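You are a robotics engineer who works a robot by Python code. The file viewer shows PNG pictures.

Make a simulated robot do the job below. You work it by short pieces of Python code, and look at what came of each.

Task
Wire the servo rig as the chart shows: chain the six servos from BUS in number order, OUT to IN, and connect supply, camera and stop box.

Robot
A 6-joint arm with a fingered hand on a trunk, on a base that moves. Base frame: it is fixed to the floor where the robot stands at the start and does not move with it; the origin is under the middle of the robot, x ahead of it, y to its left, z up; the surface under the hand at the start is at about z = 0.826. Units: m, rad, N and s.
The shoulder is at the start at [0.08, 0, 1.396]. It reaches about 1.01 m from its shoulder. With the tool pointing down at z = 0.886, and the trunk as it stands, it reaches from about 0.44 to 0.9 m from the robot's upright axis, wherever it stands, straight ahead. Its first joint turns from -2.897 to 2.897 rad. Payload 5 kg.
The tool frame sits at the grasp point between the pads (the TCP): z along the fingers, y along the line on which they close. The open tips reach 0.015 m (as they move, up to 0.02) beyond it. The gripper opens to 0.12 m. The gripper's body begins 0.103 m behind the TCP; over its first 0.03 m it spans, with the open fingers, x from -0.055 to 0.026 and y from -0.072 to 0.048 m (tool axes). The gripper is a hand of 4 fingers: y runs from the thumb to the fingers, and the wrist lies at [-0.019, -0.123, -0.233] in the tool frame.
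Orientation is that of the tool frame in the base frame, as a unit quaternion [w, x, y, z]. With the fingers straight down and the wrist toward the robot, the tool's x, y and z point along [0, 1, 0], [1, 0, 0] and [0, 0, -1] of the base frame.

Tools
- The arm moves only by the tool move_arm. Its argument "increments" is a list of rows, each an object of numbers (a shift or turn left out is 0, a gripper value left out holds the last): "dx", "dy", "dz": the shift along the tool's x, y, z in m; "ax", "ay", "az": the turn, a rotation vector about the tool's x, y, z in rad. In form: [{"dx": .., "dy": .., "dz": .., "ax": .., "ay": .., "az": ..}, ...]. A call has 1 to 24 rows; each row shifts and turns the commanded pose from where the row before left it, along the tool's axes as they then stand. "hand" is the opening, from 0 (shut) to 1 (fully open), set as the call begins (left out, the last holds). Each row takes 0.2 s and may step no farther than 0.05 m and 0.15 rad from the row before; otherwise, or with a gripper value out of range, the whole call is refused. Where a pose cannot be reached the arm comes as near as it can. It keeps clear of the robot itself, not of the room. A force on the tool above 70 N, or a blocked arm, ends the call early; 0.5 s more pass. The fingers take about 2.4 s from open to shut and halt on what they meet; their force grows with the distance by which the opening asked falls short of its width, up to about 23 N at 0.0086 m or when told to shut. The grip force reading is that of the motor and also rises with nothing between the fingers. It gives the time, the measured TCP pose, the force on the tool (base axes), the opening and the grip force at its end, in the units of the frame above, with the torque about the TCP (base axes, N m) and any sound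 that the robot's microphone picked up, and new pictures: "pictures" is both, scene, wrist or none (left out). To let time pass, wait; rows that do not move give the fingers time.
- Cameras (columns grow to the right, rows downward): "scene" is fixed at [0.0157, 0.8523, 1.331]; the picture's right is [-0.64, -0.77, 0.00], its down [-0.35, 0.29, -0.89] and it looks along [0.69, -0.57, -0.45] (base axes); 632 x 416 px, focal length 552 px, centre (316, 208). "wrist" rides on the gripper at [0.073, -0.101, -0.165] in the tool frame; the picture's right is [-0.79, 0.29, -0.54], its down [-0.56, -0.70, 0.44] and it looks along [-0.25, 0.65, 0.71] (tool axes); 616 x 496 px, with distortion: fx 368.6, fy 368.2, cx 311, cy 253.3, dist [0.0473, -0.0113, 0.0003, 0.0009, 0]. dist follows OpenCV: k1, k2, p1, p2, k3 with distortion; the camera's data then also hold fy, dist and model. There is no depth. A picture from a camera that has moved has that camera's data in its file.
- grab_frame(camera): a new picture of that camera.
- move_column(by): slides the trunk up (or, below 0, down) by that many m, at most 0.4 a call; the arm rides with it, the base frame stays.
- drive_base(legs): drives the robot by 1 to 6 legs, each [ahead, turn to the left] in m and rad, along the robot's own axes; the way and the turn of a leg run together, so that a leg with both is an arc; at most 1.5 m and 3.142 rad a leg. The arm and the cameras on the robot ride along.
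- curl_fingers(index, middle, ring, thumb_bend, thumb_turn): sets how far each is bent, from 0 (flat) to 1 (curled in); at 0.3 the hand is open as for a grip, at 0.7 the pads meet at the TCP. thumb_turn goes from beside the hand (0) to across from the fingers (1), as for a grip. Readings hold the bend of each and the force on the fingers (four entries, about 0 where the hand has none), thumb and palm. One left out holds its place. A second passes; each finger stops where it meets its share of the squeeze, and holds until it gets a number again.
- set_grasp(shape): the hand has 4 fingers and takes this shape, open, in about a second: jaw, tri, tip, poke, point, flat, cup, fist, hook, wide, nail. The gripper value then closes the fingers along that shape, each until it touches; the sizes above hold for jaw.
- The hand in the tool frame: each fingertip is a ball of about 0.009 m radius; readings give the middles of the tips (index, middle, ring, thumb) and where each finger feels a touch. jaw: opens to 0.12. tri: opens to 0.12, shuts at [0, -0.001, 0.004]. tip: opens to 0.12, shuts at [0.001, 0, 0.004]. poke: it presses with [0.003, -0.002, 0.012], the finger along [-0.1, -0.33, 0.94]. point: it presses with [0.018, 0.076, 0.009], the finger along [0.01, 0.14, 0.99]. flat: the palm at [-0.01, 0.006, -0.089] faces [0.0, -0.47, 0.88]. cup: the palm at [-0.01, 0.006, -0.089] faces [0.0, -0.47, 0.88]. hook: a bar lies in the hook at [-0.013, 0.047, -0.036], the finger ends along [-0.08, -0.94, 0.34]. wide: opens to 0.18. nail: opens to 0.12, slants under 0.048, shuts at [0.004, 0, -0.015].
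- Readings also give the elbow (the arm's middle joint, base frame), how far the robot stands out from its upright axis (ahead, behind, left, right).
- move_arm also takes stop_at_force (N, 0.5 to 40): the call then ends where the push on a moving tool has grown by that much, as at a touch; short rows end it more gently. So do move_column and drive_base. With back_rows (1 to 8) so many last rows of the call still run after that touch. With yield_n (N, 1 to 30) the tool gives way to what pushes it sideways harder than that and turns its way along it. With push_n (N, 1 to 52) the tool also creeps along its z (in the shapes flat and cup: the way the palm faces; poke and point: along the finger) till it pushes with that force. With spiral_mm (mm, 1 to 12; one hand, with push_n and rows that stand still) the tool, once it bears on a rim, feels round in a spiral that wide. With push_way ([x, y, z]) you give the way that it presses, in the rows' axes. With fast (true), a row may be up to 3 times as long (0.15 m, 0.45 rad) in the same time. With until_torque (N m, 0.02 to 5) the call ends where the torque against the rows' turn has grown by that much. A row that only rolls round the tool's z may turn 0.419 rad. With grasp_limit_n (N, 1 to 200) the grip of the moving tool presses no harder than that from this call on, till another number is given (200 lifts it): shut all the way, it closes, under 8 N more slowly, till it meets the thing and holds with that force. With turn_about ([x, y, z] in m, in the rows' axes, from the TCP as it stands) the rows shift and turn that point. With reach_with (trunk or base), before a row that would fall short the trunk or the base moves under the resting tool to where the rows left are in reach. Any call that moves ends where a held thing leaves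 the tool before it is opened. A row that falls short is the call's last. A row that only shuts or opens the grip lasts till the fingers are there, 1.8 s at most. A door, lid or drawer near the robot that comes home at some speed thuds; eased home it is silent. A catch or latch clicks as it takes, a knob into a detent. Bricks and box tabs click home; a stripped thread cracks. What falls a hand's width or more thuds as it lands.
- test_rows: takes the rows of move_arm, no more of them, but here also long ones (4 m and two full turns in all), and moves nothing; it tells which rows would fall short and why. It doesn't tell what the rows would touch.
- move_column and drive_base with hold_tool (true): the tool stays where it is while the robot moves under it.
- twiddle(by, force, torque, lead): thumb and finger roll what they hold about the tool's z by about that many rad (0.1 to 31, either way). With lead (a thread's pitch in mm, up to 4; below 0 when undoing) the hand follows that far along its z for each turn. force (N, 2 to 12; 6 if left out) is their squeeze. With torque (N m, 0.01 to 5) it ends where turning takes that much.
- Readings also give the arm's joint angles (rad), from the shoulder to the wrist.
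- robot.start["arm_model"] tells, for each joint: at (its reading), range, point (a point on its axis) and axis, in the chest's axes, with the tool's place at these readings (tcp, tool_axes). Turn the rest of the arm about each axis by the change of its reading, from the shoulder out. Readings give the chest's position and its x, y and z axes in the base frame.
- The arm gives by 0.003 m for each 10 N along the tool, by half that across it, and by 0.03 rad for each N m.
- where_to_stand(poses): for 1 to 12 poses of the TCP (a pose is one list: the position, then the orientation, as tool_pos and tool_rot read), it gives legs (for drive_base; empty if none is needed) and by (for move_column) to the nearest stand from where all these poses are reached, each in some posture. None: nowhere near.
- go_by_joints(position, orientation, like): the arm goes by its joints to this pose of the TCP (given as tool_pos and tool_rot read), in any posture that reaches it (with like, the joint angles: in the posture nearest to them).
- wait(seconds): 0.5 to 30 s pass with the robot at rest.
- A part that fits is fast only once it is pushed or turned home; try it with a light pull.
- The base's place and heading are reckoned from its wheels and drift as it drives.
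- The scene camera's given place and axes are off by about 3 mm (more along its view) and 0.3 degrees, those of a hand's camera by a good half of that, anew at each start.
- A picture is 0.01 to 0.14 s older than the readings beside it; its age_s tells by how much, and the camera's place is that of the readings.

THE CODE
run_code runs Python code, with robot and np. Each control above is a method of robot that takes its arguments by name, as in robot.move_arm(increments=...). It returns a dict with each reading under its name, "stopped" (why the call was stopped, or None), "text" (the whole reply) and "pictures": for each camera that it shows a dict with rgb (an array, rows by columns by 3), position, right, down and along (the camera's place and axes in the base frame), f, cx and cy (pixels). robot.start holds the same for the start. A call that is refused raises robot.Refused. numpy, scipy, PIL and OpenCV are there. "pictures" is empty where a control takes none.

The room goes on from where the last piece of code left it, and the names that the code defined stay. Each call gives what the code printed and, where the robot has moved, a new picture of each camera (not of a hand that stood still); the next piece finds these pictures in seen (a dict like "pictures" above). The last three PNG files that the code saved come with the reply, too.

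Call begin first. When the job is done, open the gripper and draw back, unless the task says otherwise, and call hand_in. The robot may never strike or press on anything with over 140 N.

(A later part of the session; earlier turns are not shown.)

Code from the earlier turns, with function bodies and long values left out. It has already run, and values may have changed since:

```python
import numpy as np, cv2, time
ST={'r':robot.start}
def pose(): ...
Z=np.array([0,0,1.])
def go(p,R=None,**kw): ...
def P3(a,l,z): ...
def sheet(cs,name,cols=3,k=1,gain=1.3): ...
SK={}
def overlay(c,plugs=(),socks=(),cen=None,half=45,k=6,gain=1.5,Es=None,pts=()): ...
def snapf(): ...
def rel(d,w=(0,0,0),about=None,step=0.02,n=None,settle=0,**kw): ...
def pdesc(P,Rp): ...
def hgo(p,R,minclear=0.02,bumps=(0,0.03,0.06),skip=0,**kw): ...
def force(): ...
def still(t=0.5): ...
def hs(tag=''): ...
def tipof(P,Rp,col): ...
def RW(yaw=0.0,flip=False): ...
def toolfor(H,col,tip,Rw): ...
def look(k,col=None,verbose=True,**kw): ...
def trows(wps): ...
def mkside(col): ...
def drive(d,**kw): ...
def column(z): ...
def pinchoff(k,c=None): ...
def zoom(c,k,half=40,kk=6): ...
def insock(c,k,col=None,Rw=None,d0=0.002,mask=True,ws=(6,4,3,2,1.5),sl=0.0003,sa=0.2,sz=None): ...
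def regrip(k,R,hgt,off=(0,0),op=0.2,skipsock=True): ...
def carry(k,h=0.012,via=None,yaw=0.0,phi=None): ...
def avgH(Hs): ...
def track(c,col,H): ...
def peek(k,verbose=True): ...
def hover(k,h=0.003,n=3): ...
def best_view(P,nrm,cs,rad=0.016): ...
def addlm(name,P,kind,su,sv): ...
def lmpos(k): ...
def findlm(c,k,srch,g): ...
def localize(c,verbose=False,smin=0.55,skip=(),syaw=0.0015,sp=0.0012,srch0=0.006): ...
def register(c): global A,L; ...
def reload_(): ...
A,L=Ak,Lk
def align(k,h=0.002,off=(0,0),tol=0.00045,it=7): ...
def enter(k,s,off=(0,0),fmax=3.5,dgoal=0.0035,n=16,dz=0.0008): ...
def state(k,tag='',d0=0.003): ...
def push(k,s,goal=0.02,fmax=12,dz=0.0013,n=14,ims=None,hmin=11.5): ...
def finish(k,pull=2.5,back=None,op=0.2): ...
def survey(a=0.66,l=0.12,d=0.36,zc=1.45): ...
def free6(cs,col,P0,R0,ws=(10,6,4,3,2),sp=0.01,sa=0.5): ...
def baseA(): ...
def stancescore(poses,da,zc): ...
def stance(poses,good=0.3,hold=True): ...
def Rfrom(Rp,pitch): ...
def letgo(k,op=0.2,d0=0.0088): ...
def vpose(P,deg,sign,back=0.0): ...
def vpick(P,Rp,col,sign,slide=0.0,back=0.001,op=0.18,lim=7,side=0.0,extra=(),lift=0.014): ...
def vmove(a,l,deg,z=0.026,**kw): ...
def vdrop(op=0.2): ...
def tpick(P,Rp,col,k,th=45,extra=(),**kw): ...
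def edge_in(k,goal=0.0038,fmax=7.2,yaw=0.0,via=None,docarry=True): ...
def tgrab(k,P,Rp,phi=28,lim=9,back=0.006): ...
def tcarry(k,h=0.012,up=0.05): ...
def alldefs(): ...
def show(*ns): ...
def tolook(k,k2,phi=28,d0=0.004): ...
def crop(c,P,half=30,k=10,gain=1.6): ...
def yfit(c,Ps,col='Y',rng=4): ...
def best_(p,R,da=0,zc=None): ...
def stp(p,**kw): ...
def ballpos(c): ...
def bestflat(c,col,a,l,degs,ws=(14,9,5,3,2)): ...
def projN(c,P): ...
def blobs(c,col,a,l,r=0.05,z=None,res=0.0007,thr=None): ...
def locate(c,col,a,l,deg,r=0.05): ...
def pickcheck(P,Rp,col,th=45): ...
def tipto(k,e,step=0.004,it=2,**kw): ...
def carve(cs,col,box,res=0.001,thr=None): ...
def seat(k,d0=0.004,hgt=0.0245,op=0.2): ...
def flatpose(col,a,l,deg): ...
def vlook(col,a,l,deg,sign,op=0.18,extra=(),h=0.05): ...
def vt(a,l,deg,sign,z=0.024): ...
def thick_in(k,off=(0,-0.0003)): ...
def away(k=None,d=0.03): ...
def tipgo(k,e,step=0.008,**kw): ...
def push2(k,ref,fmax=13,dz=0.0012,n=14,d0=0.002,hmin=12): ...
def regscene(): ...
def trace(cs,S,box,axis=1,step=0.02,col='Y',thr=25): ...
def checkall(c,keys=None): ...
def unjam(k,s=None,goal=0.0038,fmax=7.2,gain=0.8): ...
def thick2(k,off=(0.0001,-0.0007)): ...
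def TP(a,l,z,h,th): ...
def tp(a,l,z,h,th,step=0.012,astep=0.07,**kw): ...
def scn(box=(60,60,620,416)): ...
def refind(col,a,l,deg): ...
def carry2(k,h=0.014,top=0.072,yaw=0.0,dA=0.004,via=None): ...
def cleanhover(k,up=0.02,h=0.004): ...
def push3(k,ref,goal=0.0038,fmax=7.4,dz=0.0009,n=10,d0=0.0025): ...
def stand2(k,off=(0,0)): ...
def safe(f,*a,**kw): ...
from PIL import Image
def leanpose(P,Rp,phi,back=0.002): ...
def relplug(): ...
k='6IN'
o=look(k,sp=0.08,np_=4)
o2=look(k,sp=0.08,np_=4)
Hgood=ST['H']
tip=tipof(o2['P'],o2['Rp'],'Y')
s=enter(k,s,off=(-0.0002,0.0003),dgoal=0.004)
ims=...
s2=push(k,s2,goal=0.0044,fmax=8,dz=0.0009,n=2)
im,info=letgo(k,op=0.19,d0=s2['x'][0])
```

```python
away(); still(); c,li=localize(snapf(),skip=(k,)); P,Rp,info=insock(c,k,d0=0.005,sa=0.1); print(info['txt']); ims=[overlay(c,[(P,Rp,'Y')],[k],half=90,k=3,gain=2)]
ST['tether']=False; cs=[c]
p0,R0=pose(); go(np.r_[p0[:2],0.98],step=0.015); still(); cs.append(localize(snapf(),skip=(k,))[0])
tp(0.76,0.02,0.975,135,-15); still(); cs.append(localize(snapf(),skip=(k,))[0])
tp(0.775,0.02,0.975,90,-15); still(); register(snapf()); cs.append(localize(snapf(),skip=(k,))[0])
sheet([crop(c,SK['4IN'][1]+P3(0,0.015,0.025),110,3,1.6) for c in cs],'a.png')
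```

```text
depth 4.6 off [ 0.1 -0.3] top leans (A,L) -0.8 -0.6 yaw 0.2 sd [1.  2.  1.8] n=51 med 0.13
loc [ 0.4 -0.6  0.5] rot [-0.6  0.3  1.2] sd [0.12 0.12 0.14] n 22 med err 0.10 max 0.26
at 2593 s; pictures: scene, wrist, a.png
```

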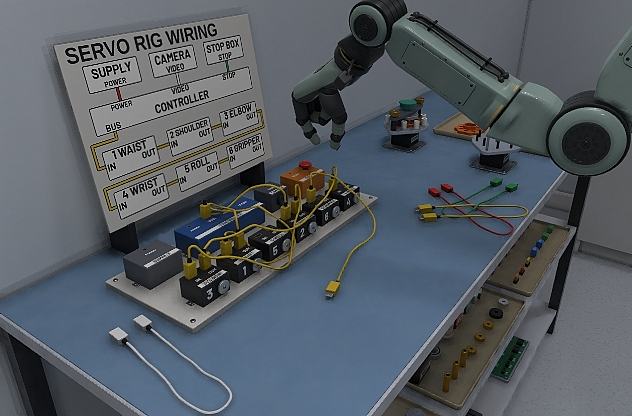

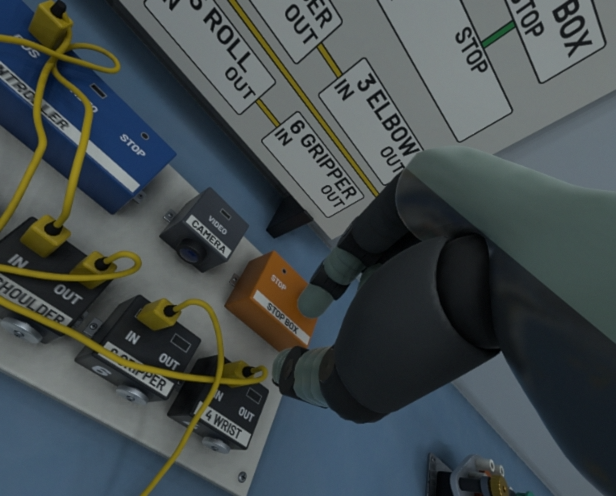

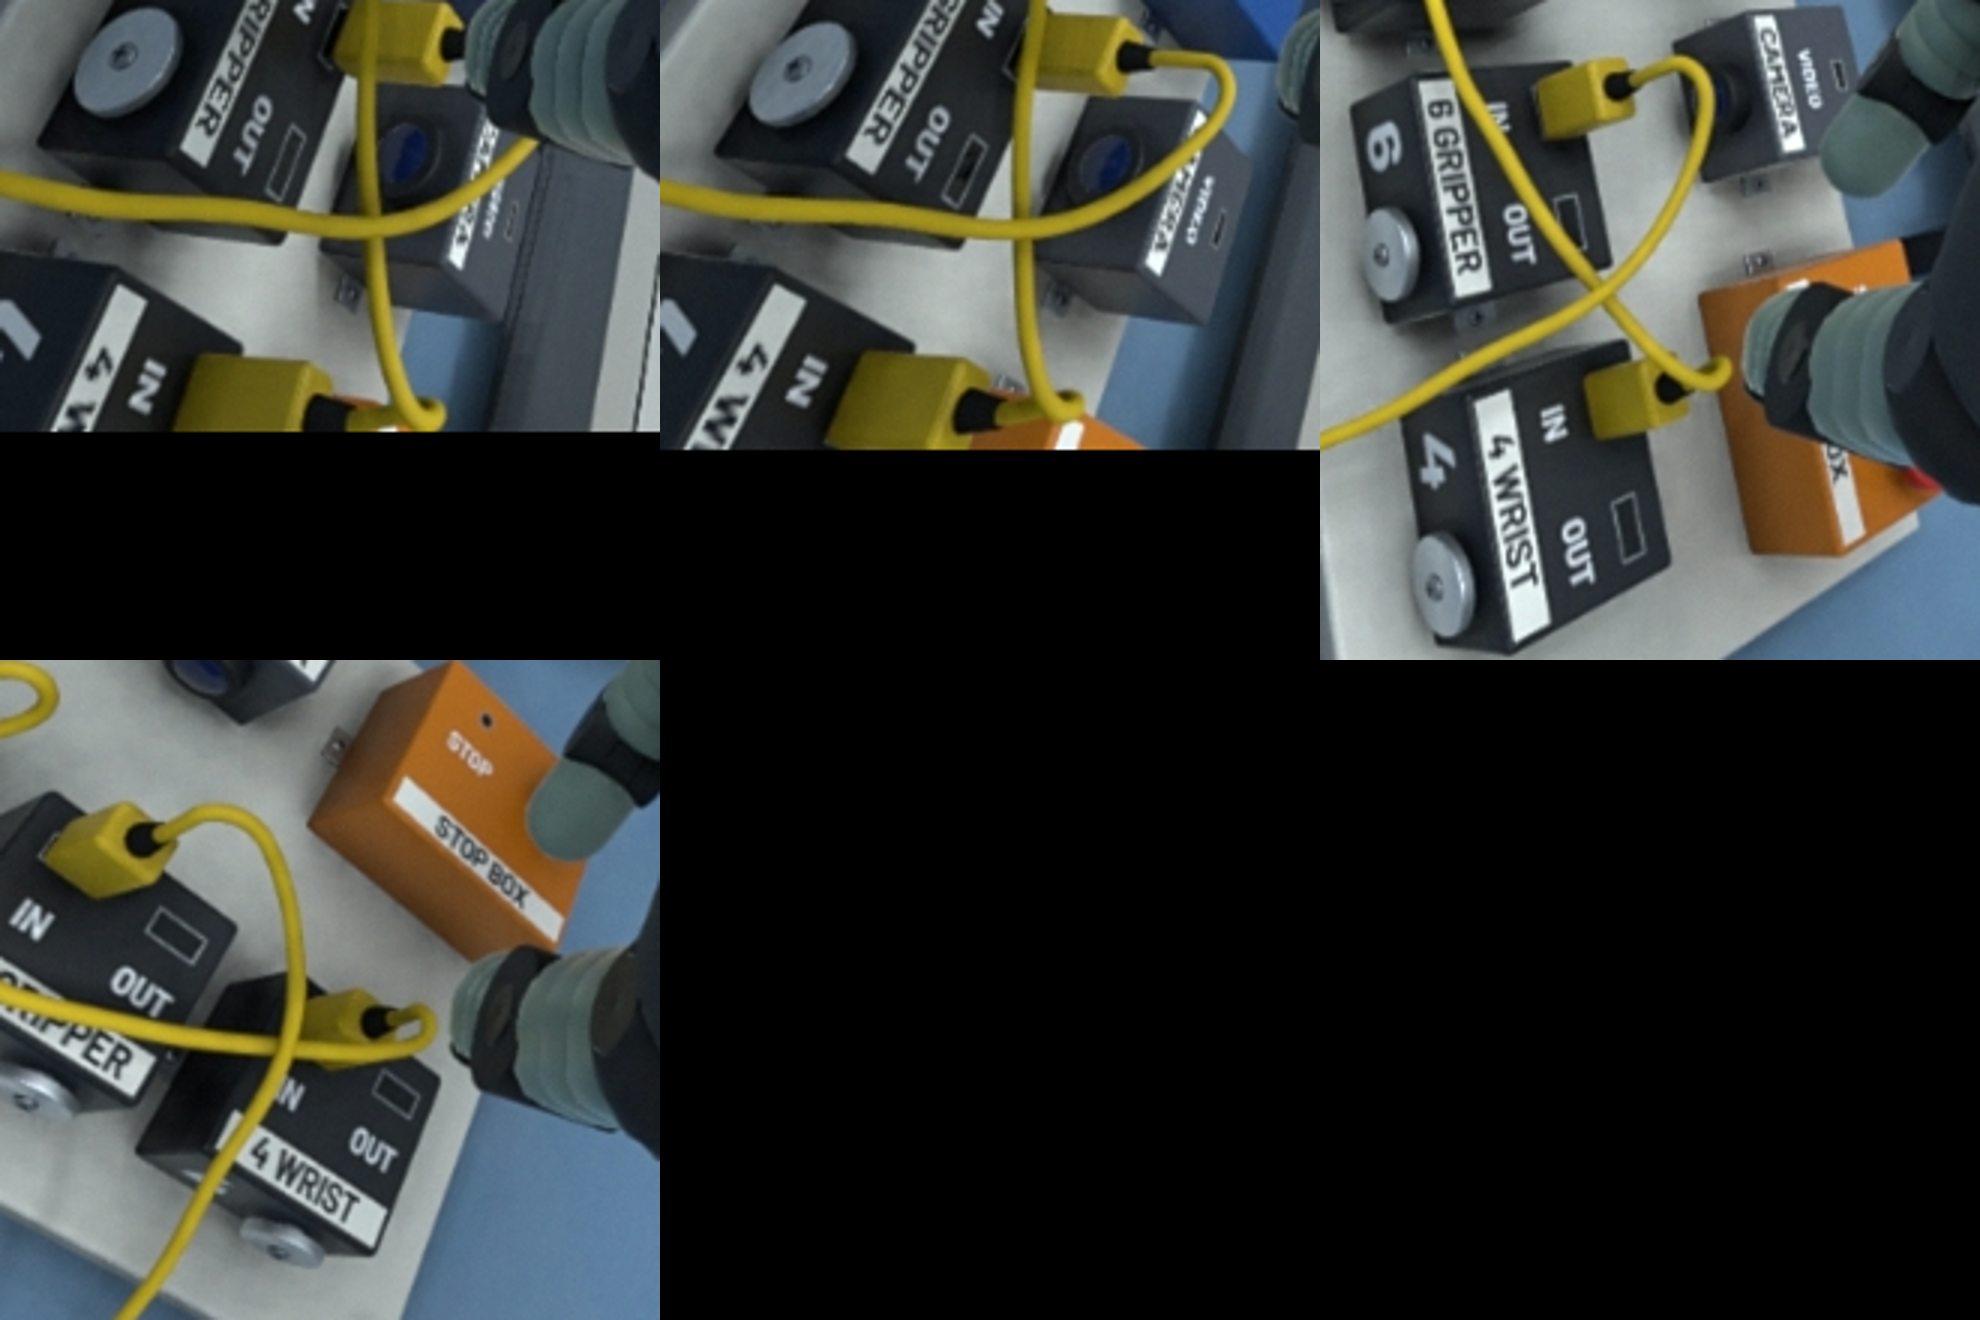

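```python
ST['centred']=True; phi=17
P,Rp,info,im=tolook('6IN','4OUT',phi,d0=0.0046); sheet([im],'a.png')
```

```text
loc [-0.2  0.3  0.6] rot [ 0.2  0.3 -0.6] sd [0.11 0.1  0.11] n 26 med err 0.08 max 0.23
depth 4.9 off [-0.1 -0.2] top leans (A,L) -0.6 -1.9 yaw 1.8 sd [0.8 0.5 0.9] n=59 med 0.05 27
at 2596 s; pictures: scene, wrist, a.png
```

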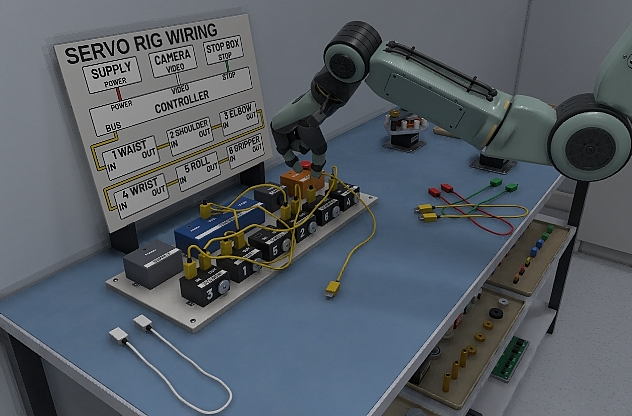

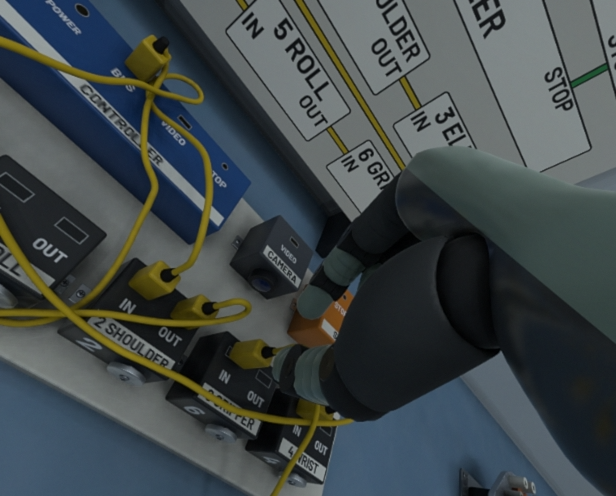

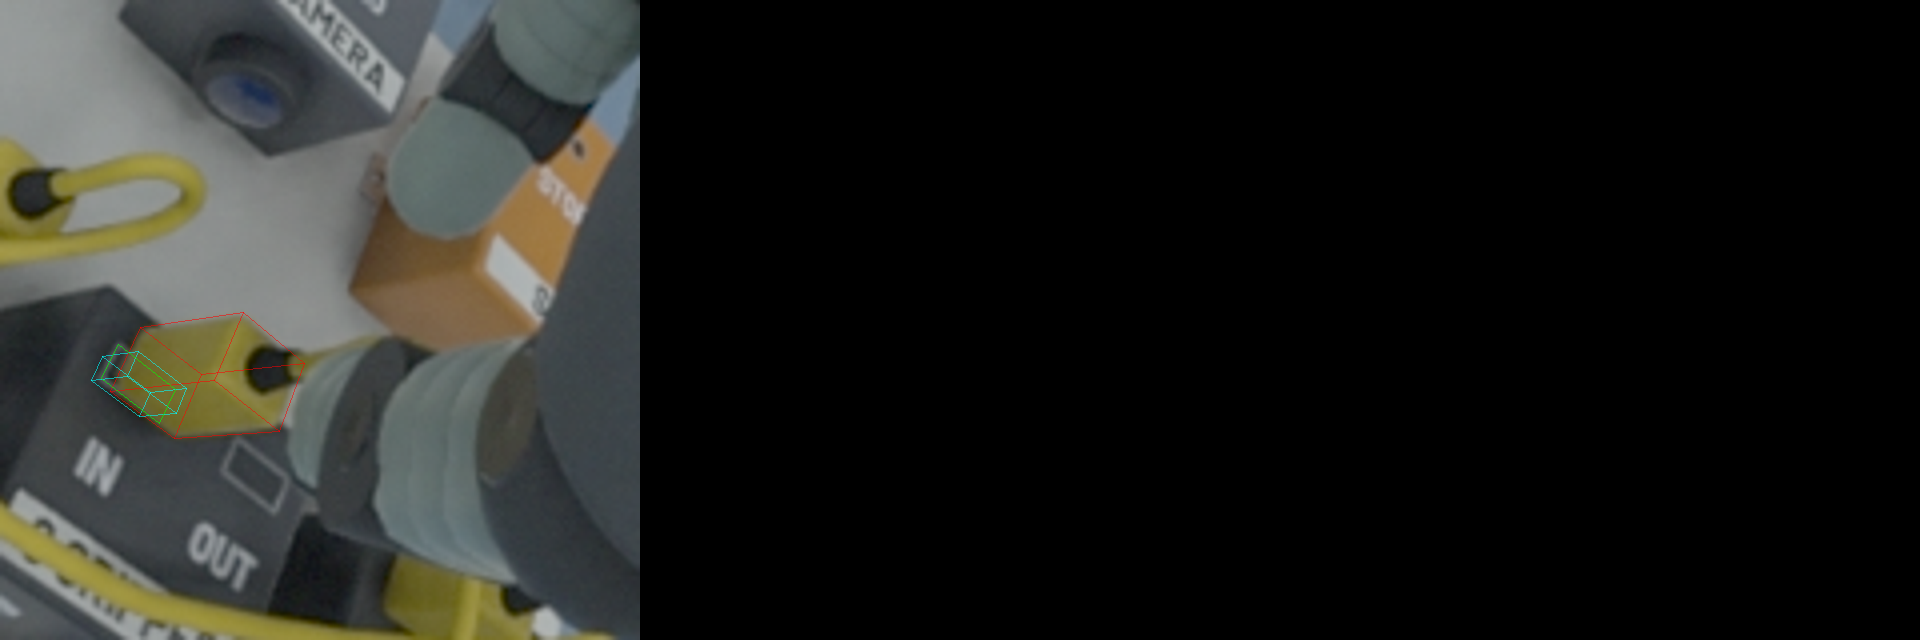

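```python
ims=[tgrab('6IN',P,Rp,phi)]; ST['tether']=True
k='4OUT'; ST['Rw']=RW(np.radians(-90))
p,R=toolfor(ST['H'],'Ys',SK[k][1]+0.012*Z,ST['Rw']); p0=pose()[0]
go(np.r_[p0[:2],p[2]+0.058],step=0.01); hgo(p+0.058*Z-0.006*L,R,step=0.012); still(); register(snapf()); hs('over')
o=look(k,sp=0.1); ST['H']=o['H']; ims.append(o['im']); sheet(ims,'a.png')
```

```text
regrip off [ 0.7  0.2 -0.2] 22
out z 0.9062 F [ 0.1 -0.3 -0.4] ff [9.9, 0.0, 0.0, 10.1] w 0.0032 tips [0.0026, 0.0126, 0.0065] [-0.0008, -0.0123, 0.0047] ['touch: [[0.0017, 0.0078, 0.0057], -, -, [0.0001, -0.0049, 0.0037]]']
in hand: centre [ 3.3  0.7 11.1] pitch 75.2 w [-0.037 -0.998 -0.044] pinch at(n,w,t) [-6.9  0.  -0.3] n=41 med 0.20 inl 1.00
loc [-0.5 -0.4  1.2] rot [-0.4  0.1 -0.3] sd [0.12 0.11 0.19] n 16 med err 0.13 max 0.45
over z 0.9686 F [ 0.1 -0.   0.3] ff [10.3, 0.0, 0.1, 10.3] w 0.0027 tips [0.0026, 0.0126, 0.0065] [-0.0004, -0.0138, 0.0037] ['touch: [[0.0019, 0.0067, 0.0052], -, -, [0.0005, -0.005, 0.0036]]']
4OUT tip-socket (A,L,Z) [ 0.73 -6.17 68.08] tilt [-0.2  0.2 -0.3] | socks 16 sd [0.12 0.11 0.18] | in hand: centre [ 3.9  0.7 11.1] pitch 75.0 w [-0.023 -0.999 -0.042] pinch at(n,w,t) [-7.2  0.  -0.9] n=43 med 0.07 inl 1.00
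at 2612 s; pictures: scene, wrist, a.png
```

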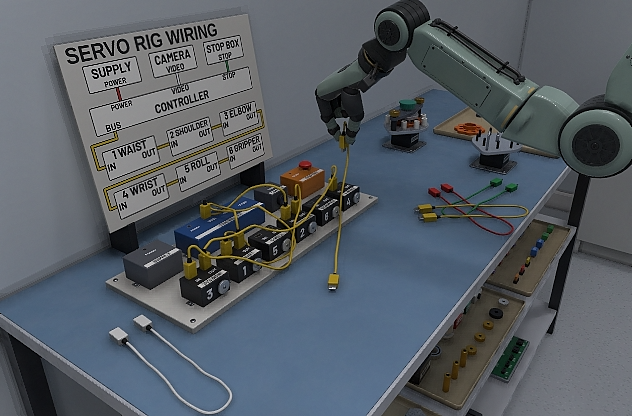

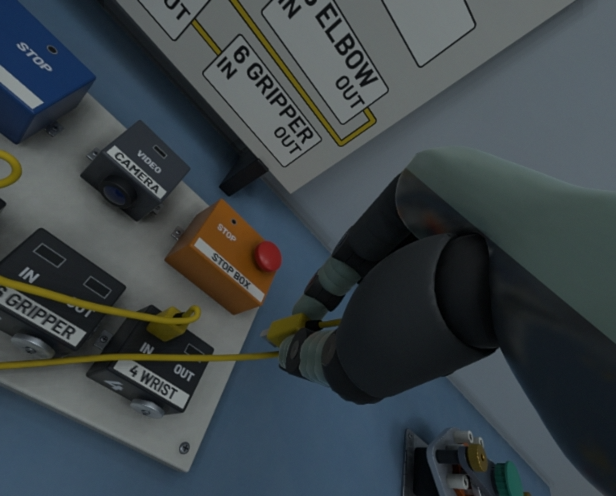

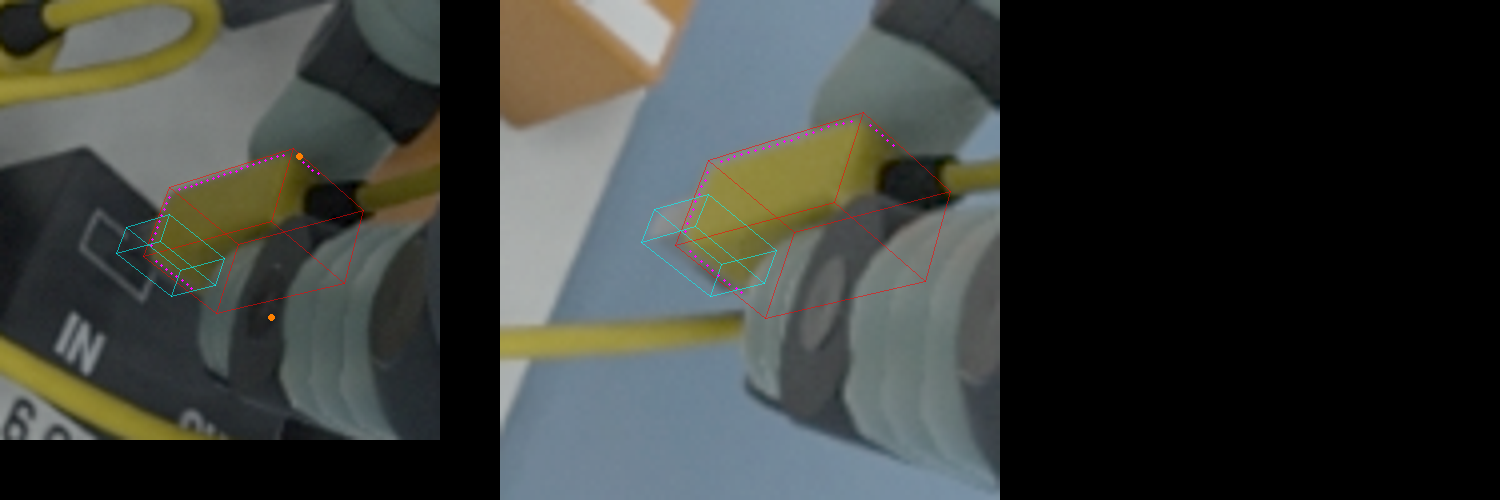

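```python
ims=[]; ST['heard']=[]
for e in ((0,-0.006,0.04),(0,-0.003,0.022),(0,-0.001,0.010)):
    s=tipto(k,e,step=0.006,it=1,stop_at_force=2.5); ims.append(crop(s['c'],SK[k][1]+P3(0,0.008,0.015),75,4,1.8))
sheet(ims,'a.png')
```

```text
tip [ 1.6 -5.9 40.5] F [ 0.1 -0.4  0.3] []
tip [-0.6 -3.3 20.8] F [ 0.2 -0.2 -0.2] []
tip [-0.3 -1.1  9.8] F [ 0.1  0.1 -0.2] []
at 2619 s; pictures: scene, wrist, a.png
```

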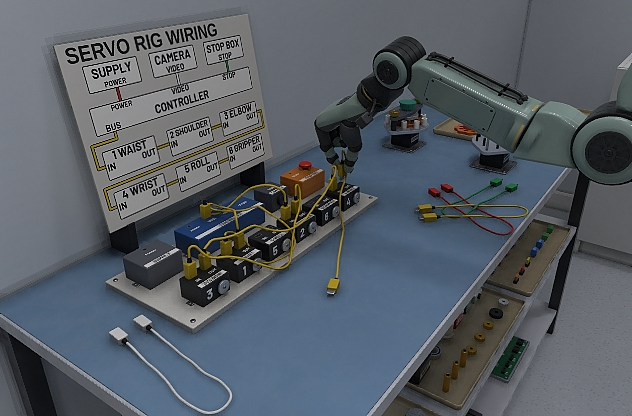

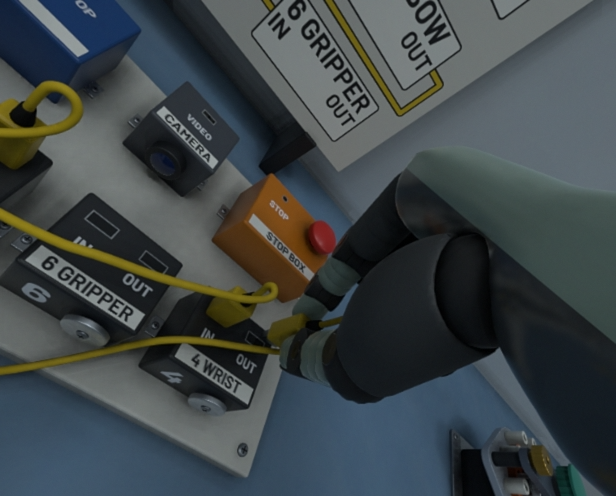

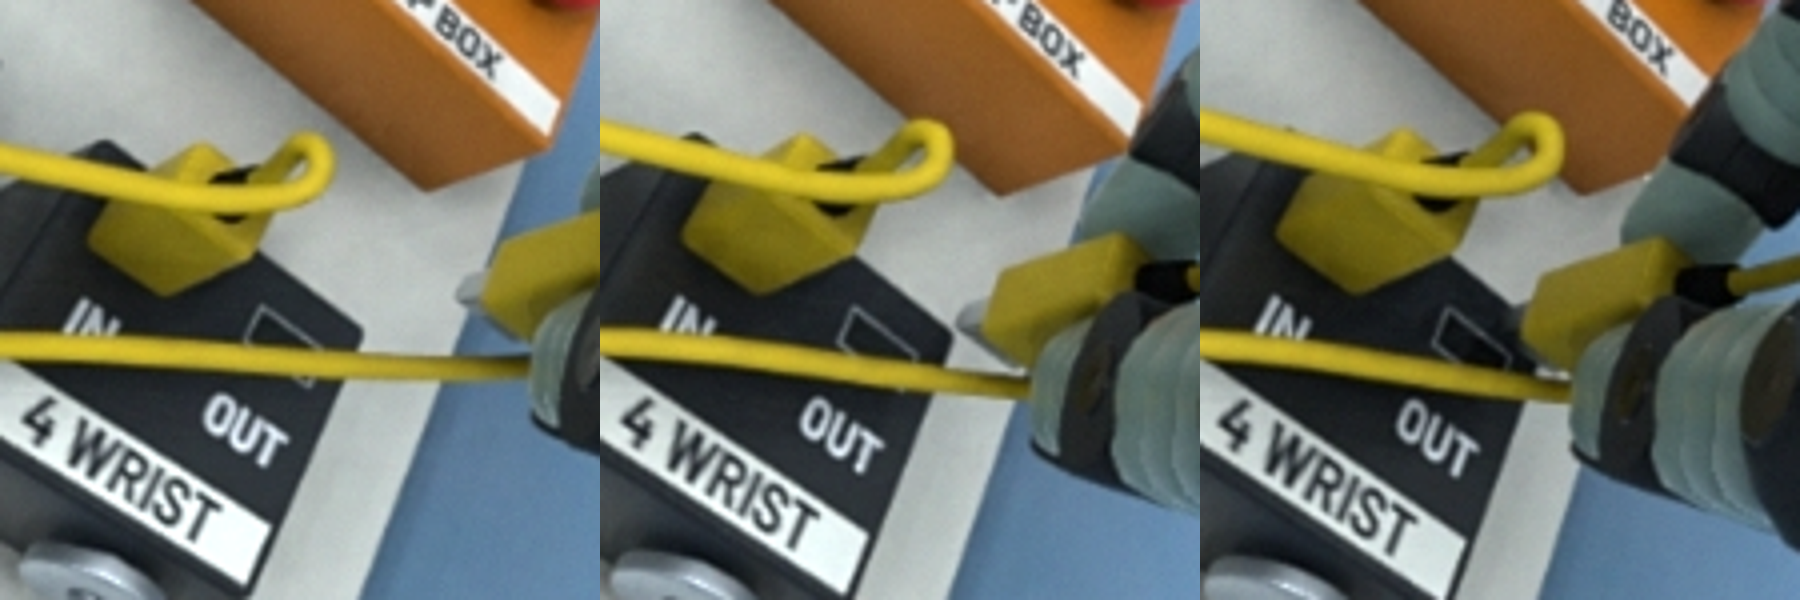

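```python
show('scn'); show('regscene'); show('projN')
import inspect
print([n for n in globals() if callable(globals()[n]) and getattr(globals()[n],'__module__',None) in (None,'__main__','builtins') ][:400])
```

```text
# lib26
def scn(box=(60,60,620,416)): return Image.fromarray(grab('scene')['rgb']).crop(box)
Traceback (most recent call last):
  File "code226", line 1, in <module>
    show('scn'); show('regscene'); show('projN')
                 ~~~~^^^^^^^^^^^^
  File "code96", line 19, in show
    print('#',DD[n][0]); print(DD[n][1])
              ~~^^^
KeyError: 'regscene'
at 2619 s; pictures: none, as the robot has not moved
```

```python
import types
out=[]
for n,f in list(globals().items()):
    if isinstance(f,types.FunctionType) and not f.__code__.co_filename.startswith('/'):
        out.append(n+'('+','.join(f.__code__.co_varnames[:f.__code__.co_argcount])+')')
print(' '.join(out))
ims=[np.array(scn((300,140,400,240))).astype(float) for i in range(6)]
Image.fromarray(np.clip(np.mean(ims,0)*1.5,0,255).astype(np.uint8)).resize((1000,1000),Image.BICUBIC).save('a.png')
```

```text
q2R(q) R2q(R) rv(v) unit(v) camRK(c) proj(c,P) ray(c,uv) onz(c,uv,z) tri(obs) save(c,name,k,box,gain) ortho(c,z,x0,x1,y0,y1,res,gain,grid) fk(q,full) ik(p,R,q0,chest,Rc,it) upd(r) pose() chest() joints() brief(r) mkrows(p0,R0,p1,R1,step,astep,n) perr(p,R) goto(p,R,step,astep,fix) grab(cam) hand(h,n) alz(p) lookpose(P,dist,yaw,tilt) pathcheck(p1,R1,p0,R0,q,ch,verbose) go(p,R) toolgrid(c,p,R,name,k,y) toolgrid2(c,p,R,name,k,x) Rpick(n,th) best_ik(p,R,c,Rc) P3(a,l,z) clear(p,R,q,skip) margin(q) solve(p,R) runpath(wps) jgo(p,R,minclear,dry) viewpose(P,dist,yaw,m0) cal(p,R) sheet(cs,name,cols,k,gain) rect(c,P,U,W,su,sv,res,img) top(c,z,a0,a1,l0,l1,res,gain,grid) rimT(t,res,pad,sig) gray(c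) findsock(c,k,srch,P) fixcam(c,x) model(m) shifted(c,d) resid(x,sp,sa) score(c,col) sil(c,P,Rp,b,r,sp) rpx(c,X,nr,r) boxhull(c,P,Rp,lo,hi) edges(c,sc,P,Rp,col,w,b,mask) eres(c,E,P,Rp,col,b) fitplug(cs,col,f,x0,prior,ws,masks) flat(col) overlay(c,plugs,socks,cen,half,k,gain,Es,pts) ff(x,j) snapf() handmask(c,grow) shiftcam(c,d) localize(c,verbose,smin,skip,syaw,sp,srch0) rel(d,w,about,step,n,settle) plen(c,pts,k) findflat(c,col,a,l,deg,free,ws) pdesc(P,Rp) grasppose(P,Rp,col,th,back) pregrasp(P,Rp,col,th,back,op,mc) tipspts(c) Rpk(n,th) hd(deg) decomp(R) plan(p,R,p0,R0,q0,minclear,bumps,skip) hgo(p,R,minclear,bumps,skip) RI(phi) force() still(t) torel(c,g,R) slow(d,step,f) setop(op,lim) touchtxt() hs(tag) hv(c,pl,Es,half,k) touches() nomhand(th,back,dt) inhand(c,col,H0,ymid,ws,sr,sp,sy,cs) deg_of(Rp) pick(P,Rp,col,th,back,op,lim,lift,roll,side,yawoff) tipof(P,Rp,col) RW(yaw,flip) toolfor(H,col,tip,Rw) look(k,col,verbose) servo(k,h,off,tol,it,rot) alongray(c1,uv,c2,col,z0,z1) centre_on(c,uv,col,d,w) trows(wps) reload_() mkside(col) register(c) drive(d) column(z) pinch(n,reset) pinchoff(k,c) zoom(c,k,half,kk) insock(c,k,col,Rw,d0,mask,ws,sl,sa,sz) state(k,tag,d0) regrip(k,R,hgt,off,mid) carry(k,h,via,yaw,phi) avgH(Hs) track(c,col,H) peek(k,verbose) hover(k,h,n) best_view(P,nrm,cs,rad) addlm(name,P,kind,su,sv) lmpos(k) findlm(c,k,srch,g) align(k,h,off,tol,it) enter(k,s,off,fmax,dgoal,n,dz) unload(f,n) heard(r) home(k,d0,lim,fmax,dz,n) push(k,s,goal,fmax,dz,n,ims,hmin) finish(k,pull,back,op) survey(a,l,d,zc) free6(cs,col,P0,R0,ws,sp,sa) baseA() stancescore(poses,da,zc) stance(poses,good,hold) Rfrom(Rp,pitch) letgo(k,op,d0) away(k,d) vpose(P,deg,sign,back) vpick(P,Rp,col,sign,slide,back,op,lim,side,extra,lift) vmove(a,l,deg,z) vdrop(op) refind(col,a,l,deg) tpick(P,Rp,col,k,th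,extra) edge_in(k,goal,fmax,yaw,via,docarry) RT(phi) tolook(k,k2,phi,d0) tgrab(k,P,Rp,phi,lim,back) tcarry(k,h,up) alldefs() show() crop(c,P,half,k,gain) tipto(k,e,step,it) projN(c,P) carve(cs,col,box,res,thr) yfit(c,Ps,col,rng) best_(p,R,da,zc) stp(p) ballpos(c) bestflat(c,col,a,l,degs,ws) blobs(c,col,a,l,r,z,res,thr) locate(c,col,a,l,deg,r) pickcheck(P,Rp,col,th) seat(k,d0,hgt,op) flatpose(col,a,l,deg) vlook(col,a,l,deg,sign,op,extra,h) vt(a,l,deg,sign,z) thick_in(k,off) tipgo(k,e,step) push2(k,ref,fmax,dz,n,d0,hmin) regscene() trace(cs,S,box,axis,step,col,thr) checkall(c,keys) unjam(k,s,goal,fmax,gain) thick2(k,off) TP(a,l,z,h,th) tp(a,l,z,h,th,step,astep) scn(box) carry2(k,h,top,yaw,dA,via) cleanhover(k,up,h) push3(k,ref,goal,fmax,dz,n,d0) stand2(k,off) safe(f) leanpose(P,Rp,phi,back) relplug()
at 2619 s; pictures: a.png
```

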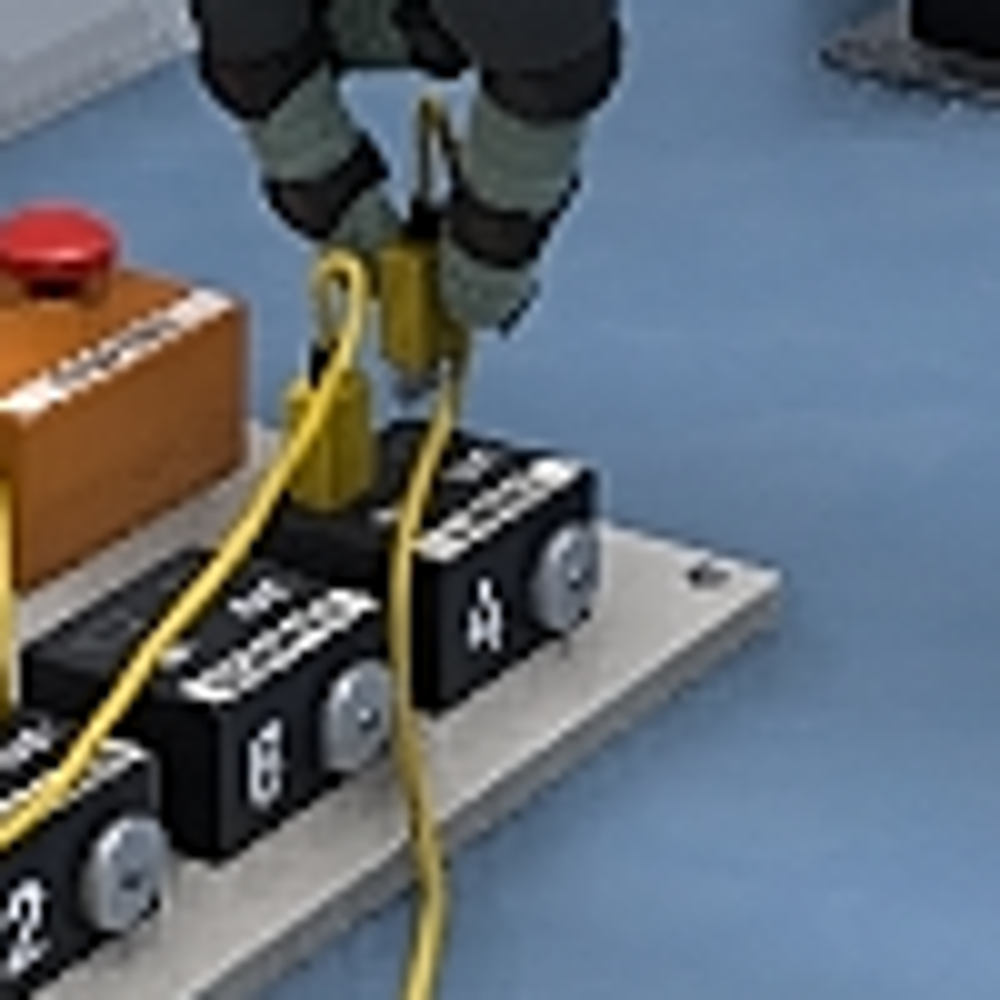

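```python
rel(P3(-0.02,-0.012,0.004),step=0.005,stop_at_force=2.5); rel(P3(-0.03,-0.005,-0.006),step=0.005,stop_at_force=2.5); still(); hs('front')
ims=[scn((290,140,400,250)).resize((660,660),Image.BICUBIC)]
rel(P3(0.03,-0.003,0.0),step=0.005,stop_at_force=2.5); rel(P3(0.02,0.012,0.002),step=0.005,stop_at_force=2.5)
s=tipto(k,(0,-0.001,0.009),step=0.004,it=1)
ims+=[scn((290,140,400,250)).resize((660,660),Image.BICUBIC),crop(s['c'],SK[k][1]+P3(0,0.008,0.015),75,4,1.8)]; sheet(ims,'a.png')
```

```text
front z 0.9107 F [0.3 0.3 0.1] ff [10.4, 0.1, 0.1, 10.3] w 0.0021 tips [0.0026, 0.0126, 0.0065] [-0.0004, -0.0138, 0.0037] ['touch: [[0.0018, 0.0068, 0.0048], -, -, [-0.0003, -0.0057, 0.0037]]']
tip [ 0.2 -1.5  8.5] F [-0.5  0.1  0. ] []
at 2629 s; pictures: scene, wrist, a.png
```

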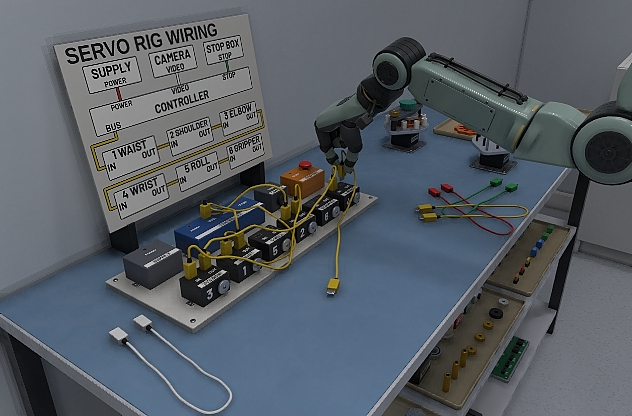

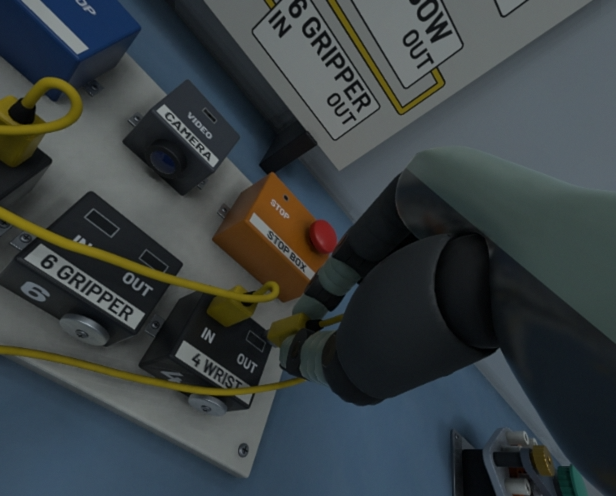

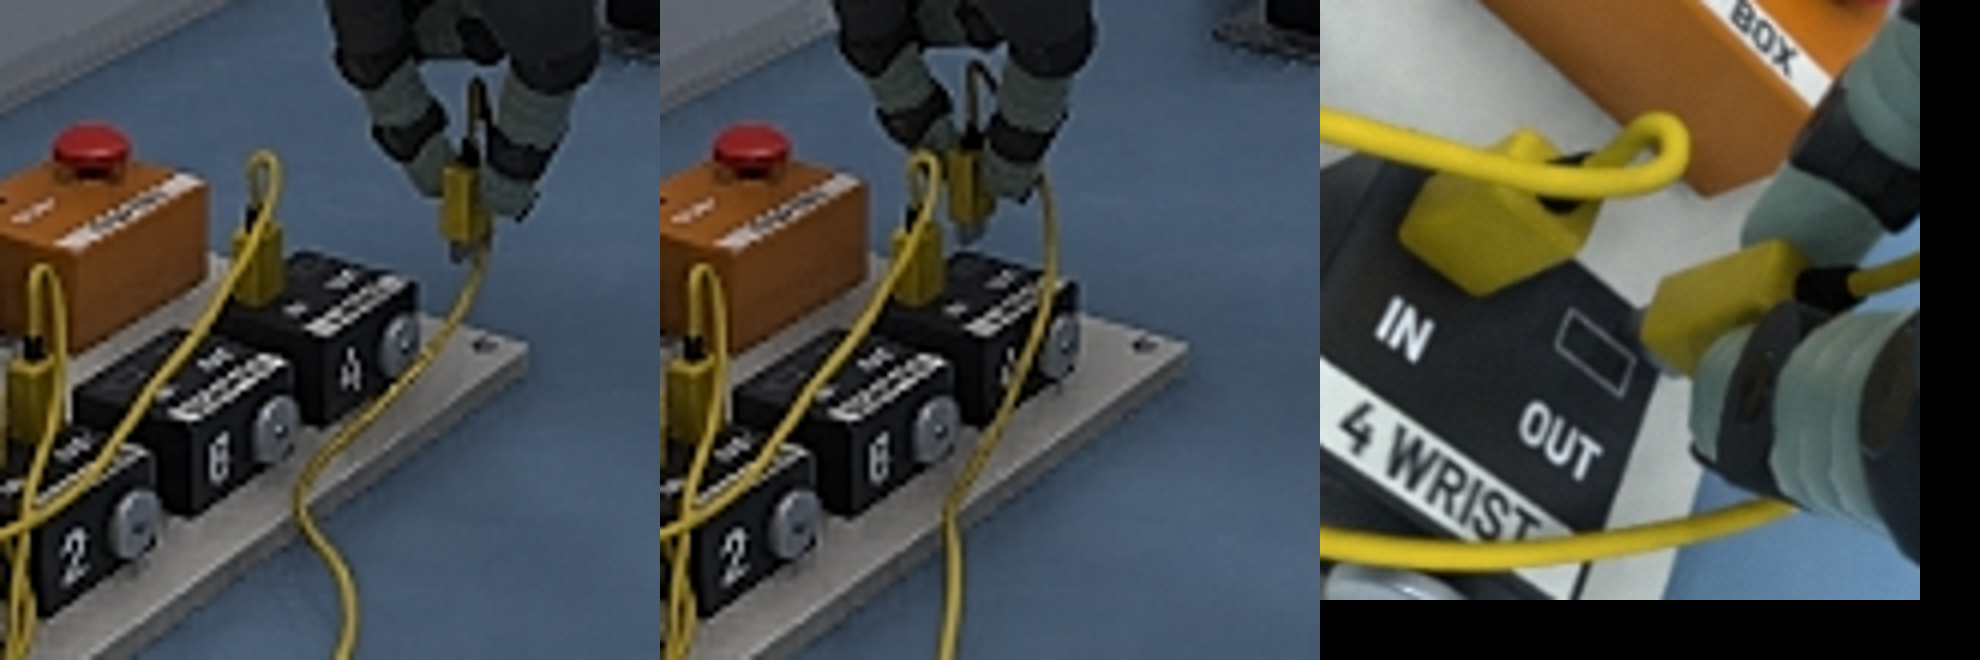

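```python
st,ims=thick2('4OUT'); print(st,ST['heard']); sheet(ims,'a.png')
```

```text
4OUT tip-socket (A,L,Z) [-0.23 -0.03  3.08] tilt [ 0.   0.9 -1.5] | socks 16 sd [0.08 0.05 0.13] | in hand: centre [ 3.7  0.7 10.9] pitch 75.8 w [ 0.002 -0.998 -0.056] pinch at(n,w,t) [-7.  0. -1.] n=41 med 0.15 inl 1.00
enter: in steps 10 tip [ 0.7 -0.7 -3.8] F [-0.1 -0.4  3.1]
entry pinch [ 0.9 -1.1 25.3]
  pinch [ 0.4 -1.4 24.2] F [ 0.5 -0.1  5.8] depth 3.6 n 42
  pinch [ 0.5 -0.7 24. ] F [ 0.5 -0.5  5.9] depth 4.0 n 42
  pinch [ 0.5 -0.3 23.2] F [ 0.9 -0.9  6.7] depth 4.6 n 42
  pinch [ 0.7  0.3 22.7] F [ 0.3 -1.4  8.2] depth 5.3 n 41
  pinch [ 0.5 -0.4 22.3] F [ 0.7 -0.9  8.4] depth 5.4 n 41
  pinch [ 0.6  0.  21.8] F [ 0.1 -1.4  9.5] depth 6.0 n 41
  >> heard: snap
  pinch [-0.1 -0.4 19. ] F [ 1.4 -0.9  7.1] depth 9.2 n 40
  pinch [ 0.3  0.1 18.4] F [ 0.4 -2.   8.5] depth 9.5 n 40
released: depth 9.3 off [0.1 0. ] top leans (A,L) -0.2 0.4 yaw 1.4 sd [0.8 0.7 1.4] n=48 med 0.09 F [-0.3  0.   0. ]
depth 9.8 off [ 0.2 -0. ] top leans (A,L) 0.9 -0.1 yaw 4.5 sd [0.8 0.6 1.1] n=57 med 0.13
seated []
at 2681 s; pictures: scene, wrist, a.png
```

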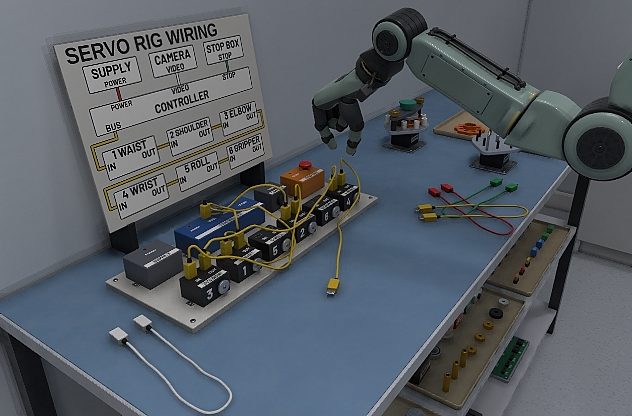

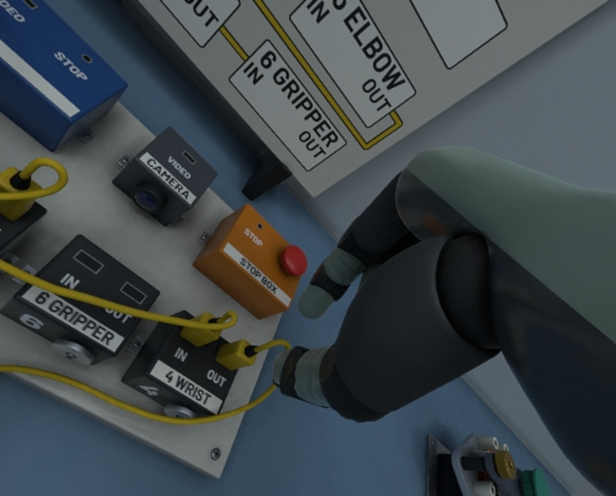

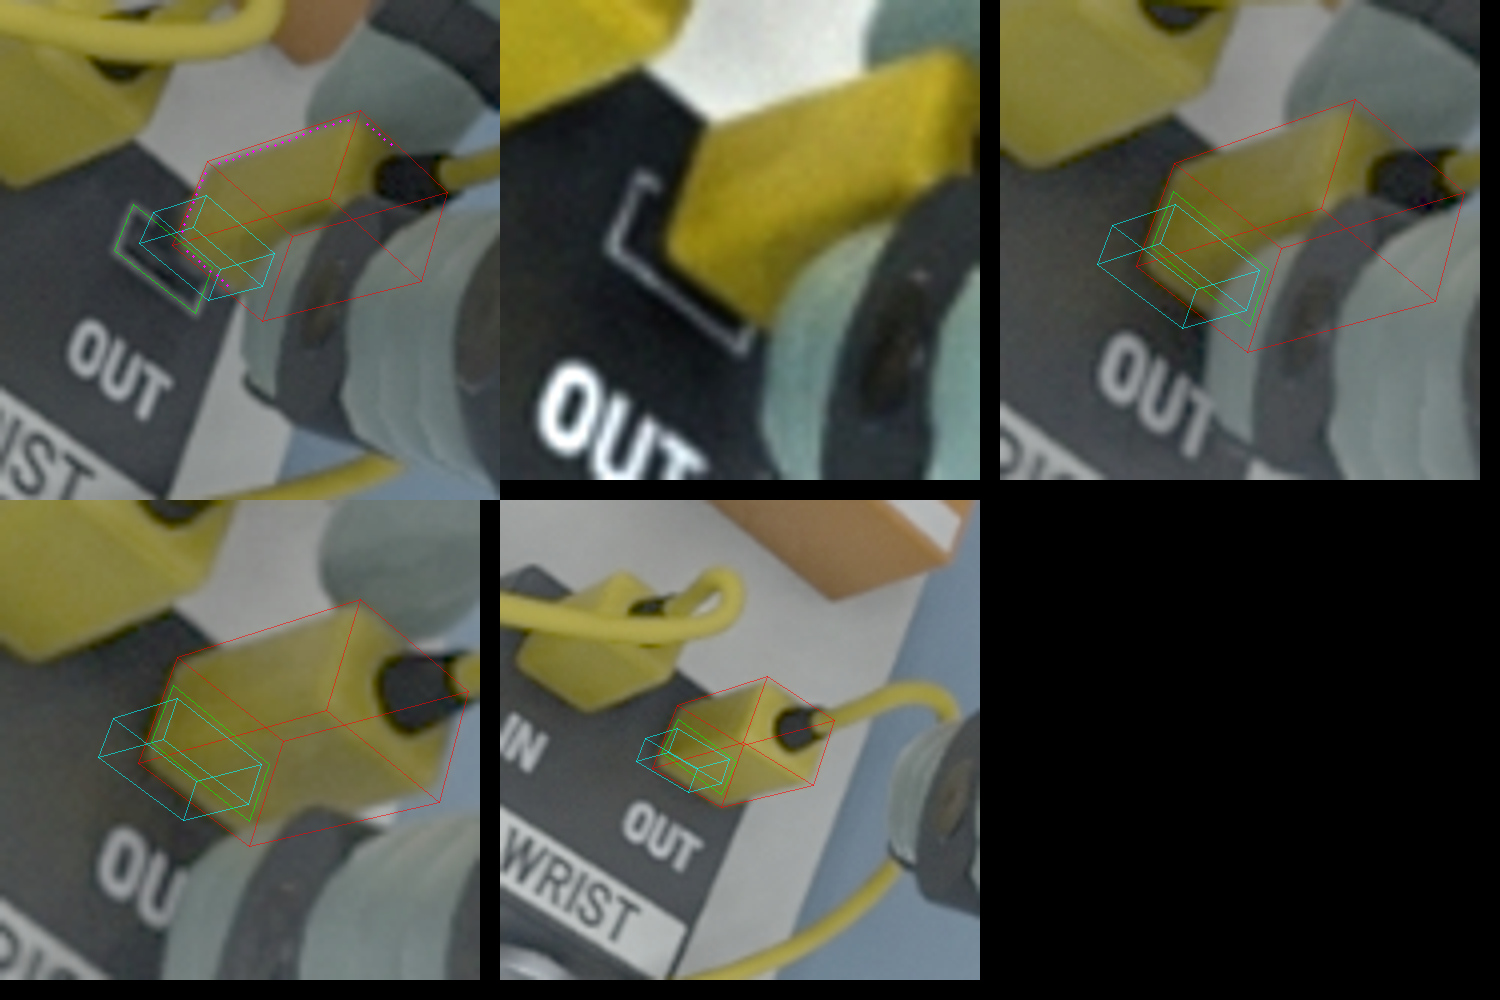

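```python
ST['tether']=False
for n_ in ('survey','locate','carry2','carry','cleanhover'): show(n_)
rel(0.03*Z); drive(0-baseA())
tp(0.60,0.20,0.93,115,25,step=0.025,minclear=0.02); still(); c=snapf()
P,Rp,info=locate(c,'Y',0.625,0.22,115,r=0.05); print(pdesc(P,Rp),info['n'],info['med'],info['inl'])
sheet([overlay(c,[(P,Rp,'Y')],half=60,k=5)],'a.png')
```

```text
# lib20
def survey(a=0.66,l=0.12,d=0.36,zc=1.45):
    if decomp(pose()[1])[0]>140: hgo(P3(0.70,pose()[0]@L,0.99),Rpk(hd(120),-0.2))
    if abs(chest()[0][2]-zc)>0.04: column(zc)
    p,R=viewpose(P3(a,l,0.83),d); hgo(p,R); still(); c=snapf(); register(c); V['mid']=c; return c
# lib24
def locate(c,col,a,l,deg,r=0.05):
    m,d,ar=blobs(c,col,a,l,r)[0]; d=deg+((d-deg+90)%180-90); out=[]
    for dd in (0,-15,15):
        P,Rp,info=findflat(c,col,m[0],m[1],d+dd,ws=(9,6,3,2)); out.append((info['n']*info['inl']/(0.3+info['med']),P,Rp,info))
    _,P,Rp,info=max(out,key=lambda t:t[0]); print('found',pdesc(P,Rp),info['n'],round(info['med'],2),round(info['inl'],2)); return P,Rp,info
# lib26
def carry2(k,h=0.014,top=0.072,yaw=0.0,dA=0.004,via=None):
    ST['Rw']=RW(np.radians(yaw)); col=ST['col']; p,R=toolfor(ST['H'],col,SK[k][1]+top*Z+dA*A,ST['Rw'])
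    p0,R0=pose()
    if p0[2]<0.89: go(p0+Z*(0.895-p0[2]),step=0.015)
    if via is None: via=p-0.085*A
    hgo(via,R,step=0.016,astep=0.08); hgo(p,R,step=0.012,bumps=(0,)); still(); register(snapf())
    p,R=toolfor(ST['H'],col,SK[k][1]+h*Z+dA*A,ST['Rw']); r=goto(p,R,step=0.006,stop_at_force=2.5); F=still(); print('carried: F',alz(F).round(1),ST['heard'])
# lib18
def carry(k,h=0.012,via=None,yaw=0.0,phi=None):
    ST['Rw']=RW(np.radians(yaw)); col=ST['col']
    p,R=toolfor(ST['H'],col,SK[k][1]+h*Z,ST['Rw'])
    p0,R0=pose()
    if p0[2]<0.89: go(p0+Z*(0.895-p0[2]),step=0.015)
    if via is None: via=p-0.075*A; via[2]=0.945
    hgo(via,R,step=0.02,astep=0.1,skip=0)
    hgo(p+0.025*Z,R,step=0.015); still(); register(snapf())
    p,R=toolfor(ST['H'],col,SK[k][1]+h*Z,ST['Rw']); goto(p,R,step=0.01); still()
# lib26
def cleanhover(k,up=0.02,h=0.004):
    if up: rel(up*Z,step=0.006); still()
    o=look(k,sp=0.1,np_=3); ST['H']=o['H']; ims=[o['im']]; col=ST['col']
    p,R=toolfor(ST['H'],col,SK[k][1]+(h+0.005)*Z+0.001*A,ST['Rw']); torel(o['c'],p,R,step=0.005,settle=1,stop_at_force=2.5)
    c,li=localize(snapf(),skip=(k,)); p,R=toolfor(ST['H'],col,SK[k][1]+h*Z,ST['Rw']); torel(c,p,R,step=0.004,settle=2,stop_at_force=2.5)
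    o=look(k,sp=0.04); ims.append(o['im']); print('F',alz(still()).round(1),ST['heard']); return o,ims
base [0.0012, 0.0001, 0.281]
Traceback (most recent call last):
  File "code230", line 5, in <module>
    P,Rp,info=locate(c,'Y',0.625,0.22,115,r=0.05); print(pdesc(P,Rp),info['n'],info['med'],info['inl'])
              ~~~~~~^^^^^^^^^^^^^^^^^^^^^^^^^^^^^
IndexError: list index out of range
at 2689 s; pictures: scene, wrist
```

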